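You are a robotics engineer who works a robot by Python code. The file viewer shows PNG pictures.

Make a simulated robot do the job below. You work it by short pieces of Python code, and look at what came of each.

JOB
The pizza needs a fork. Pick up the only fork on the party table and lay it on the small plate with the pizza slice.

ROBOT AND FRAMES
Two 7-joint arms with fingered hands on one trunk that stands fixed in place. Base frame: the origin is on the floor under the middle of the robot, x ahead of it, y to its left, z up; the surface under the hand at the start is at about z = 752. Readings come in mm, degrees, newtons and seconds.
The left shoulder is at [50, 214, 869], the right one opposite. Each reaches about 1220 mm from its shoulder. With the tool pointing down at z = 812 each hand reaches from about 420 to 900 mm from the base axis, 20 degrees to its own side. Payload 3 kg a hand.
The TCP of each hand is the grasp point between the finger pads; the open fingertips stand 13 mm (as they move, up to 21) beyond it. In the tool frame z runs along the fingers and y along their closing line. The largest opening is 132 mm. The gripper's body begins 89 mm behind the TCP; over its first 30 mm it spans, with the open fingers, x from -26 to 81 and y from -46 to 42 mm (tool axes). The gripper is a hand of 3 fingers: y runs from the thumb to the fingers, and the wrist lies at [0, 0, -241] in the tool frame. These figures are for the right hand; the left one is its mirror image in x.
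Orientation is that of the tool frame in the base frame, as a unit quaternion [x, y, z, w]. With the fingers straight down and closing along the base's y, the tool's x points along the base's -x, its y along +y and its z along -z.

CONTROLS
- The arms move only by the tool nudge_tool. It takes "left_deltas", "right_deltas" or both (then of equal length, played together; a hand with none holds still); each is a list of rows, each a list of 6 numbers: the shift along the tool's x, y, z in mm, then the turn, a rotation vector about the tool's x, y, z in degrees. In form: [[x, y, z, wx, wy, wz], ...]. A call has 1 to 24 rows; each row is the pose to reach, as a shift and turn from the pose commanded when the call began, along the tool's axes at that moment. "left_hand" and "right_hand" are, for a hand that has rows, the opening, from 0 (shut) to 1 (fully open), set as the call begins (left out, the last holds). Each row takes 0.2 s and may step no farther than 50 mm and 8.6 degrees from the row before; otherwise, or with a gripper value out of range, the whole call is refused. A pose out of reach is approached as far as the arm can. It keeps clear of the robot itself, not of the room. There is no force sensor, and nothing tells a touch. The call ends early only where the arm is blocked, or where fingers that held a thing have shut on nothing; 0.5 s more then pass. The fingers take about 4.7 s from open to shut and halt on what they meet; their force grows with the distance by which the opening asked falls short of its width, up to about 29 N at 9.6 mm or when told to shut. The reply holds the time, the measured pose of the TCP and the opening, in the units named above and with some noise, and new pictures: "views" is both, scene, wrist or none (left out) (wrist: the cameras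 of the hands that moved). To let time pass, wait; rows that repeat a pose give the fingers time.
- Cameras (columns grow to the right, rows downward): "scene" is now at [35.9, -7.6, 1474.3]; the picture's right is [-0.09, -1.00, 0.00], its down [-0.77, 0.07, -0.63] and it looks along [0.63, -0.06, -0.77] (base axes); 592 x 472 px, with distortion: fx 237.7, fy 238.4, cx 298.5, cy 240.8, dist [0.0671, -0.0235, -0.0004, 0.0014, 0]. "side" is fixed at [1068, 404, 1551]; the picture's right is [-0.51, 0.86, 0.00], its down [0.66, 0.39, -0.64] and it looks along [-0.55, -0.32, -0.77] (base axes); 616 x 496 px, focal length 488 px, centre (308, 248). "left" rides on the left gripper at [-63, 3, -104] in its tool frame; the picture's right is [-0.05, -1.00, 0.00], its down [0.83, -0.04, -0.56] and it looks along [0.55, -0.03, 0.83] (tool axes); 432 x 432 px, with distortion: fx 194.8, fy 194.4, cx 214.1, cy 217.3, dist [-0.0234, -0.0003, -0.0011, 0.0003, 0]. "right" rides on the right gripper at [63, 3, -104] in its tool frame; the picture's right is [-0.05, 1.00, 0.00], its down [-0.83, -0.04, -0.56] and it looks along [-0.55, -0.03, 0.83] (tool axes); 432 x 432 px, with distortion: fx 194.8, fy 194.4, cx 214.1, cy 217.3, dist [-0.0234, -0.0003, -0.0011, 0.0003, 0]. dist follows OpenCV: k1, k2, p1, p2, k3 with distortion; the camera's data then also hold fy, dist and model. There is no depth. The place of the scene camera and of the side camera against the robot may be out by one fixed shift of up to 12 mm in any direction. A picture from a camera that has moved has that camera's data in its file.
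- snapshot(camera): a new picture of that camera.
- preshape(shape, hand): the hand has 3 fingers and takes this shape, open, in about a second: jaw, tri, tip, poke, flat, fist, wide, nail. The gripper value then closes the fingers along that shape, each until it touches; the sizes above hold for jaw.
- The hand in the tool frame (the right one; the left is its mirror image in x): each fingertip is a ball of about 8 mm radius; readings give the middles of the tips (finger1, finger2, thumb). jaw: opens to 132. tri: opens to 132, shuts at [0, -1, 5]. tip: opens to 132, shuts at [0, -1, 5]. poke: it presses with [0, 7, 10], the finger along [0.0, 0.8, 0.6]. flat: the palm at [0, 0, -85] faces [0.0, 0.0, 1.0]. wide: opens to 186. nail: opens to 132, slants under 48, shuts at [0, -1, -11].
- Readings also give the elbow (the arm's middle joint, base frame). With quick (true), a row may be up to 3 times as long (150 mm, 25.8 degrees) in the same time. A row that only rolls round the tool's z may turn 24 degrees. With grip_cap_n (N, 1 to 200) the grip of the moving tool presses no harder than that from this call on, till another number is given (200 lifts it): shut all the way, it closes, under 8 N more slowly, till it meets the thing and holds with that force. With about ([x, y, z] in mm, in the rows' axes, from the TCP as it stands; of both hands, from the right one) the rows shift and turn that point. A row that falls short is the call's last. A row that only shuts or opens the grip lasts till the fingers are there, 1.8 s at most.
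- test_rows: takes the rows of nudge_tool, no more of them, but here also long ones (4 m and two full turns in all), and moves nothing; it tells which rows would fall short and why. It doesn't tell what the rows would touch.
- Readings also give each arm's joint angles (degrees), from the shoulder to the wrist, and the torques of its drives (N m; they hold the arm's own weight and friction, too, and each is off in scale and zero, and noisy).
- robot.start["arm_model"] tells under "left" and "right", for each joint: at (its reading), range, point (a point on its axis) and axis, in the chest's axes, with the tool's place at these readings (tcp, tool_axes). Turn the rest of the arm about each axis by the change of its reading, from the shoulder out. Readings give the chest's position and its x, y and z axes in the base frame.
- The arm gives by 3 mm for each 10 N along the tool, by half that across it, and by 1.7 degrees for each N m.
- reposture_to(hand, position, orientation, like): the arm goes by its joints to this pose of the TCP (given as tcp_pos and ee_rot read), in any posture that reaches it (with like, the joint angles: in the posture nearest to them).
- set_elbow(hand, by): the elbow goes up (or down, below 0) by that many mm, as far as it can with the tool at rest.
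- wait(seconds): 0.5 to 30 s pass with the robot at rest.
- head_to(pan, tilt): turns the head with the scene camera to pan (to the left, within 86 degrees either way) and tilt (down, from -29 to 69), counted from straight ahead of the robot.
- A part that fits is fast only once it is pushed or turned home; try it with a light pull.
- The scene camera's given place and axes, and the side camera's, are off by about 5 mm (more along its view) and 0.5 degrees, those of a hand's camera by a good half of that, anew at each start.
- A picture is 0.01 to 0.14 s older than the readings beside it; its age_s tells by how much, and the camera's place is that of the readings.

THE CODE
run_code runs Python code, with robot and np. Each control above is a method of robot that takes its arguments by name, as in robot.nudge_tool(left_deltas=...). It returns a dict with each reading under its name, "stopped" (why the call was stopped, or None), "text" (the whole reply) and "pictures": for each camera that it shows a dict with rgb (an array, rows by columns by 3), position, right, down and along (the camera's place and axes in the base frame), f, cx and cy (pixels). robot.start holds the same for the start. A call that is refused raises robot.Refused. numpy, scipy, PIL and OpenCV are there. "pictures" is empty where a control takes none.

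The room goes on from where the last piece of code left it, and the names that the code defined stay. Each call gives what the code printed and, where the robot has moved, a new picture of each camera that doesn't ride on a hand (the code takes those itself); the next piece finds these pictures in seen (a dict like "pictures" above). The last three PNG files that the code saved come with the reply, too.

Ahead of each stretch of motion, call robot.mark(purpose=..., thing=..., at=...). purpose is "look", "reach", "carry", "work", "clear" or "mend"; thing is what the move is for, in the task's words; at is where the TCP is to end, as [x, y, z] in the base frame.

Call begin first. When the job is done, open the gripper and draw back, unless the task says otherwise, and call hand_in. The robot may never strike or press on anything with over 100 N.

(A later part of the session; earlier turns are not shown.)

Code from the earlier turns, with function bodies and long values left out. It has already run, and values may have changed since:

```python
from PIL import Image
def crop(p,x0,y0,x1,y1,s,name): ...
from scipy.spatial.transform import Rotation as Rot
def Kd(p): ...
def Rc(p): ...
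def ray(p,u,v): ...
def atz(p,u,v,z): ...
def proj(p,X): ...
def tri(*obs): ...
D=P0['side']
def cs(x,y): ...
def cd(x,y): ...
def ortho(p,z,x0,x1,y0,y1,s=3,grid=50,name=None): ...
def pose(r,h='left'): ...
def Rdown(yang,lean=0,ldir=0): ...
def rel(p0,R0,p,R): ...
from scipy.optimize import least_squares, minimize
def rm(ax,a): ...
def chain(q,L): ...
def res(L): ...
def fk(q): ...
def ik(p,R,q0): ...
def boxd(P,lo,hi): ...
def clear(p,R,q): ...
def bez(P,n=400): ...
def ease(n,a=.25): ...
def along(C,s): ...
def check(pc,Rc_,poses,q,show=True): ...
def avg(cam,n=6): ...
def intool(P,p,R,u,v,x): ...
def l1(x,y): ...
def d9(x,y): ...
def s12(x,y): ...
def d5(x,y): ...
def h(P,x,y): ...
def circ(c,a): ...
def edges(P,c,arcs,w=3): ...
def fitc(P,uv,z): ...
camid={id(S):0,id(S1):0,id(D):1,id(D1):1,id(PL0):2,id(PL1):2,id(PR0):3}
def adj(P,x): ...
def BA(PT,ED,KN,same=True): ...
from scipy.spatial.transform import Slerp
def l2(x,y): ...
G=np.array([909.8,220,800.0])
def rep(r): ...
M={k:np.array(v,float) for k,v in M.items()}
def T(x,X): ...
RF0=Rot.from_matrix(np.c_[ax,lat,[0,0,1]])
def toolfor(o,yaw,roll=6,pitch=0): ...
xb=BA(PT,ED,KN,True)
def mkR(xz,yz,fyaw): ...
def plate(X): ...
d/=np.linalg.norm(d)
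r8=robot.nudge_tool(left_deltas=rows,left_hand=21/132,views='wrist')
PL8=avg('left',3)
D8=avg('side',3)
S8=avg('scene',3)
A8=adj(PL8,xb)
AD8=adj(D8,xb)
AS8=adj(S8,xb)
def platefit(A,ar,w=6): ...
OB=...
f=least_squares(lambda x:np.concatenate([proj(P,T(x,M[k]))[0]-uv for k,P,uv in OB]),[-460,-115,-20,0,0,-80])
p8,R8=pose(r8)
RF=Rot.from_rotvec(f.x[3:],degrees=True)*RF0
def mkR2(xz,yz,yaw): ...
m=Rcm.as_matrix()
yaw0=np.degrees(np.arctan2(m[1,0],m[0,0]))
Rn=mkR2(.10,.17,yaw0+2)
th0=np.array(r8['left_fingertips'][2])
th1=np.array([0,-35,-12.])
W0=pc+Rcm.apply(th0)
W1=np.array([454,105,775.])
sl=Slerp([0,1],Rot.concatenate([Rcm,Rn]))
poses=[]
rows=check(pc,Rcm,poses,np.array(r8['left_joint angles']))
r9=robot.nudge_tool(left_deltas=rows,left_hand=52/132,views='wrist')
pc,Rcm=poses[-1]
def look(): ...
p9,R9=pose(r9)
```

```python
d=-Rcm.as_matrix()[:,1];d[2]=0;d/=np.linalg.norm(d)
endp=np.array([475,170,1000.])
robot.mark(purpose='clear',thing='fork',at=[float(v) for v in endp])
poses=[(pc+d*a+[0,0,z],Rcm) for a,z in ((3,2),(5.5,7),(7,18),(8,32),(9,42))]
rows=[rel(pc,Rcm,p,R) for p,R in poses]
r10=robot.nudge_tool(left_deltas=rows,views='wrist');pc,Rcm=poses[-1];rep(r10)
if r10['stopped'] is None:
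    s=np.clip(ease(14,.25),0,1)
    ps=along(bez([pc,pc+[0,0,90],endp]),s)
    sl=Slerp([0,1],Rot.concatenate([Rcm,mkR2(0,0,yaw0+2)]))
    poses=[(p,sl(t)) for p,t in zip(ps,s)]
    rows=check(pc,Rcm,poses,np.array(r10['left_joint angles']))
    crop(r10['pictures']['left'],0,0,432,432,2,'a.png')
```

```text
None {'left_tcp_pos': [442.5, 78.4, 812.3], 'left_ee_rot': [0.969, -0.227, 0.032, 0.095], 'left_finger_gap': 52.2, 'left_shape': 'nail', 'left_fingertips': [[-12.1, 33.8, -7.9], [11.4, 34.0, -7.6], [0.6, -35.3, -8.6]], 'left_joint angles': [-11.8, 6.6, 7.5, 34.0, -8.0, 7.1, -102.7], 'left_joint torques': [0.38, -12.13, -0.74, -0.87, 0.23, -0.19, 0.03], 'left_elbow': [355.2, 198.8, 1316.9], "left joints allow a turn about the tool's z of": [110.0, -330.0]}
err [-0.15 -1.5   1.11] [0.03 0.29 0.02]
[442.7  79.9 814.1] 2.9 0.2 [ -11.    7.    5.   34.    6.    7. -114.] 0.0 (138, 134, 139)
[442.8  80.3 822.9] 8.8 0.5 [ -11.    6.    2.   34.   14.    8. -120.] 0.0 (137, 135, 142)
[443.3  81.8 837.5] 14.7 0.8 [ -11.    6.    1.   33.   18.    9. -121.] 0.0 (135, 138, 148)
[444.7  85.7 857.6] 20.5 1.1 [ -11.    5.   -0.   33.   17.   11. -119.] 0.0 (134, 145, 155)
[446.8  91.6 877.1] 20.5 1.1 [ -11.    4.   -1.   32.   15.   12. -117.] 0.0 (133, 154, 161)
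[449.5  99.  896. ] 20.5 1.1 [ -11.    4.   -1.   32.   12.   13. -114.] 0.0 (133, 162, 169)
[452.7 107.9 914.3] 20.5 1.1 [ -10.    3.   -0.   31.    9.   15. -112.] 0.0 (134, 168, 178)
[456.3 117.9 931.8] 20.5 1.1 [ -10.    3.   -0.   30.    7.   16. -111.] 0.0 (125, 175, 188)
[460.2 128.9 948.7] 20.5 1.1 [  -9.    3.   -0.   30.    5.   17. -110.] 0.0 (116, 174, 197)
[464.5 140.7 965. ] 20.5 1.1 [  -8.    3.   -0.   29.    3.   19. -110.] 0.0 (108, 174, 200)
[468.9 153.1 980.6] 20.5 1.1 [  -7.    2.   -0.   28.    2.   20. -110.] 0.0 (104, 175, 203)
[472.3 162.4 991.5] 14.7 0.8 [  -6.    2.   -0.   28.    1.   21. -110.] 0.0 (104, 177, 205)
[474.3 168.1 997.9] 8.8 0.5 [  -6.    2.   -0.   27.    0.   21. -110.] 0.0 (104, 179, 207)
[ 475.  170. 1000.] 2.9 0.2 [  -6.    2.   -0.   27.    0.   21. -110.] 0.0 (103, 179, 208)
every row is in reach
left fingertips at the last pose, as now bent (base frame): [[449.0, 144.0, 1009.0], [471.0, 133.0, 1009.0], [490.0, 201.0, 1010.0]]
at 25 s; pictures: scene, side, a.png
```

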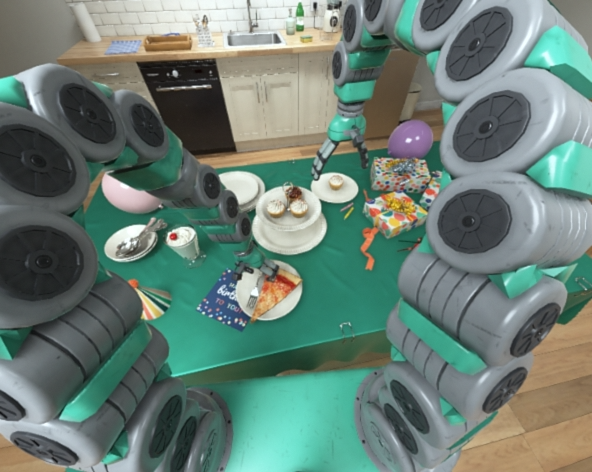

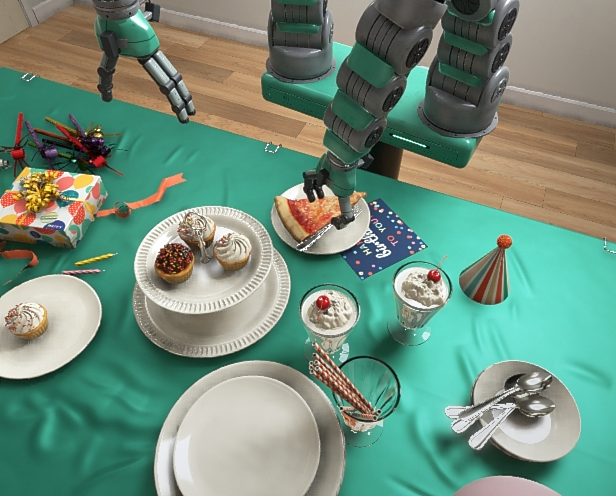

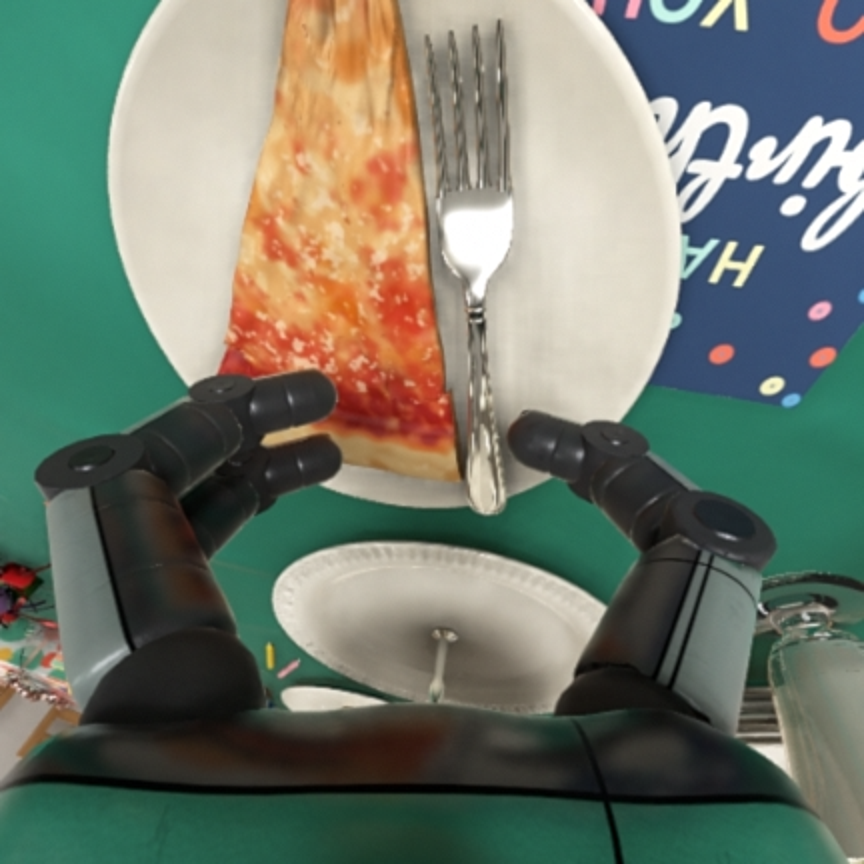

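```python
r11=robot.nudge_tool(left_deltas=rows,left_hand=1.0);pc,Rcm=poses[-1];rep(r11)
PLe,De,Se=look()
print('plate was',xb[32:34],'now',platefit(adj(Se,xb),[(-65,0),(20,140),(170,260)],4),platefit(adj(De,xb),[(-70,0),(30,120),(200,255)],4))
df=np.abs(De['rgb'].astype(int)-D['rgb'].astype(int)).max(2)
Image.fromarray(np.clip(df*3,0,255).astype(np.uint8)).resize((924,744)).save('a.png')
```

```text
None {'left_tcp_pos': [475.7, 169.7, 1001.1], 'left_ee_rot': [0.974, -0.225, 0.001, 0.001], 'left_finger_gap': 132.0, 'left_shape': 'nail', 'left_fingertips': [[-11.9, 73.9, 4.8], [13.1, 74.6, 5.2], [0.1, -74.6, 4.2]], 'left_joint angles': [-9.3, 2.2, 4.6, 27.3, -10.0, 21.5, -103.3], 'left_joint torques': [-0.03, -10.74, -1.48, -4.26, 0.14, 0.02, 0.09], 'left_elbow': [270.5, 216.2, 1428.4], "left joints allow a turn about the tool's z of": [90.0, -320.0]}
err [ 0.7 -0.3  1.1] [-0.09  0.14  0.13]
plate was [419.64  52.2 ] now (array([422.91,  58.81, 770.58, 108.93]), np.float64(0.3668836532091362)) (array([422.8 ,  58.06, 770.58, 108.32]), np.float64(0.636920979326689))
at 28 s; pictures: scene, side, b.png, c.png, a.png
```

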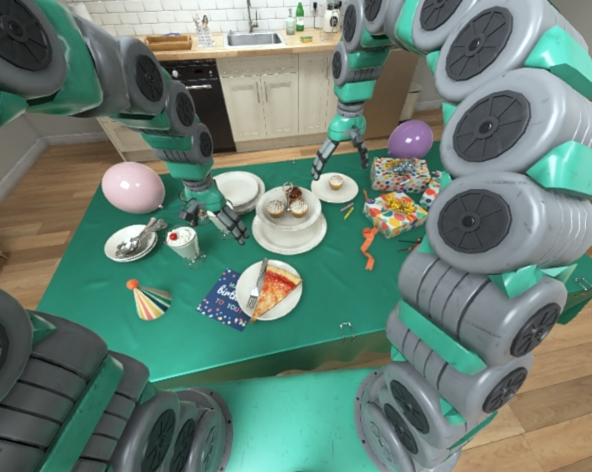

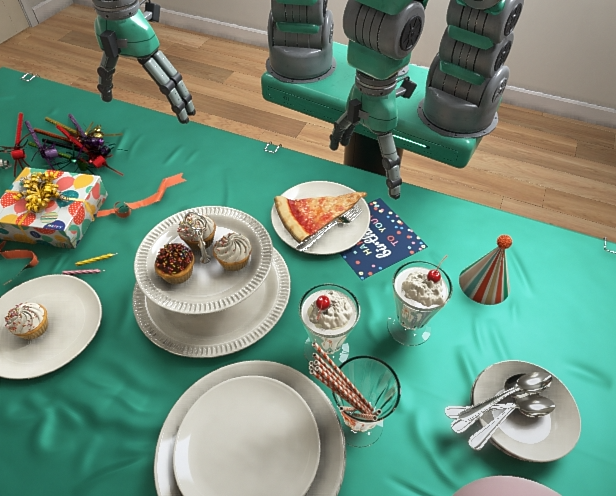

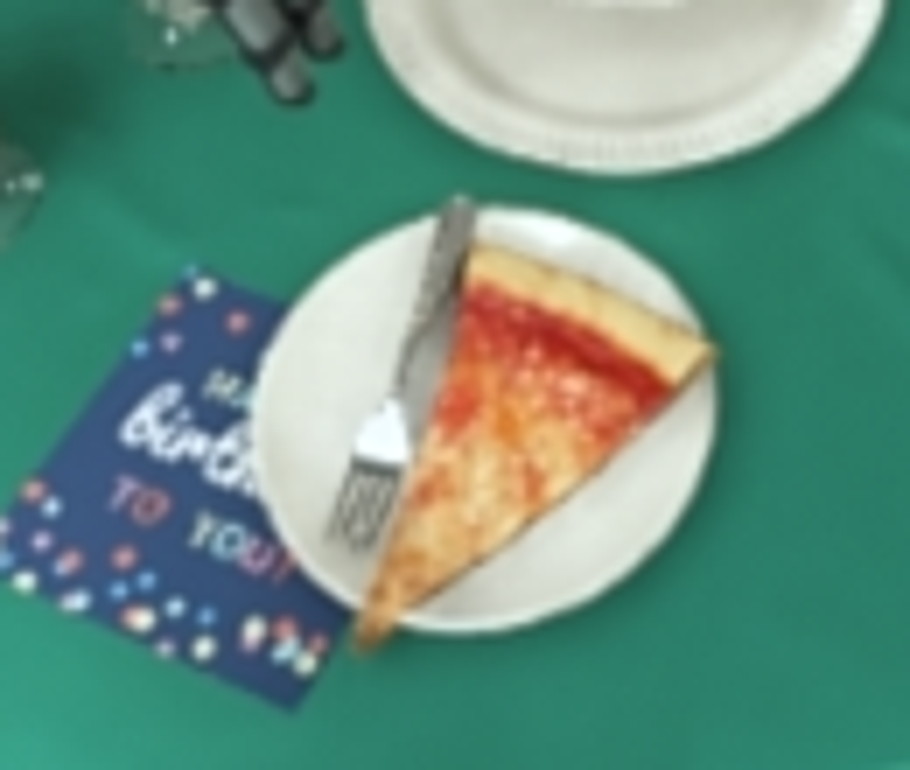

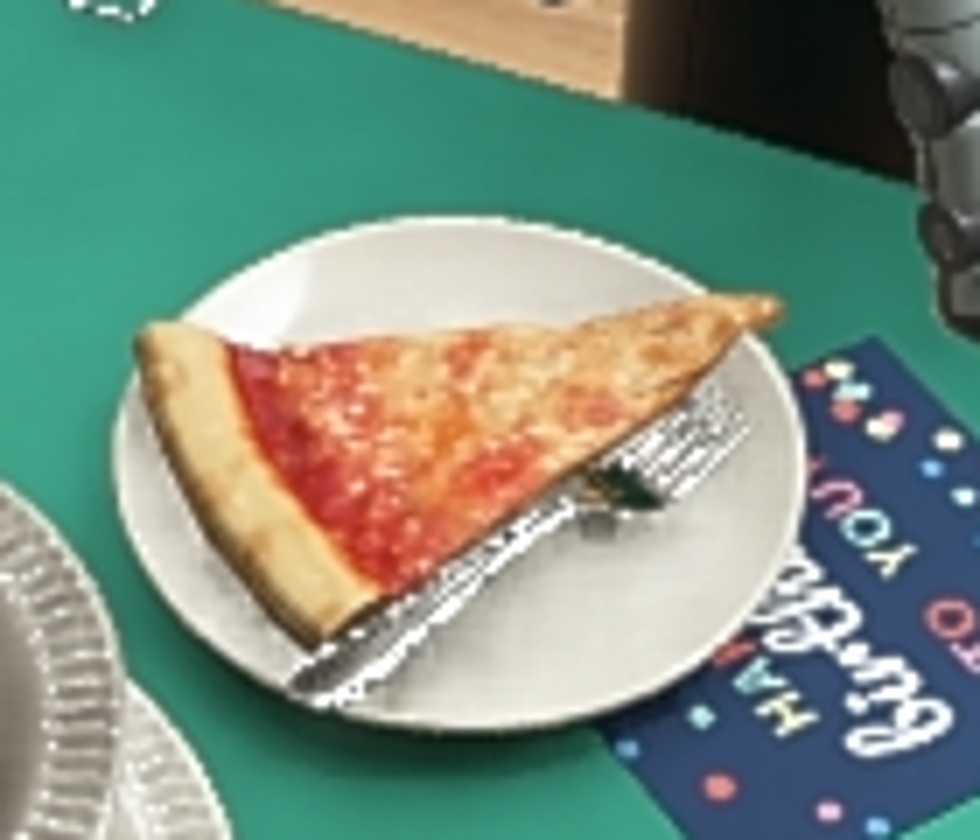

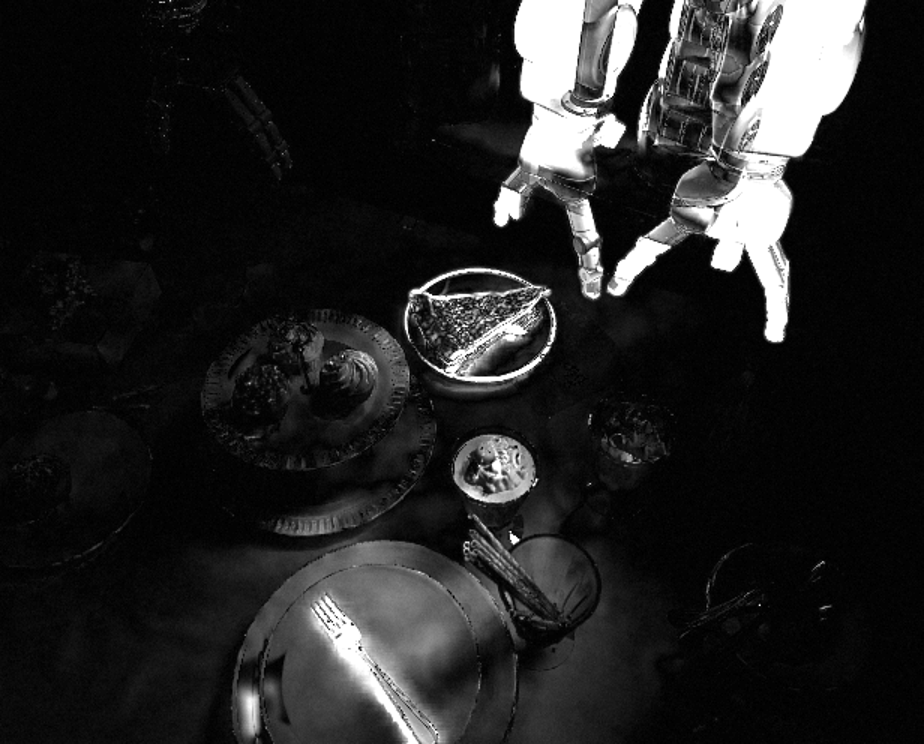

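Request:
hand_in()

```text
Handed in.
```

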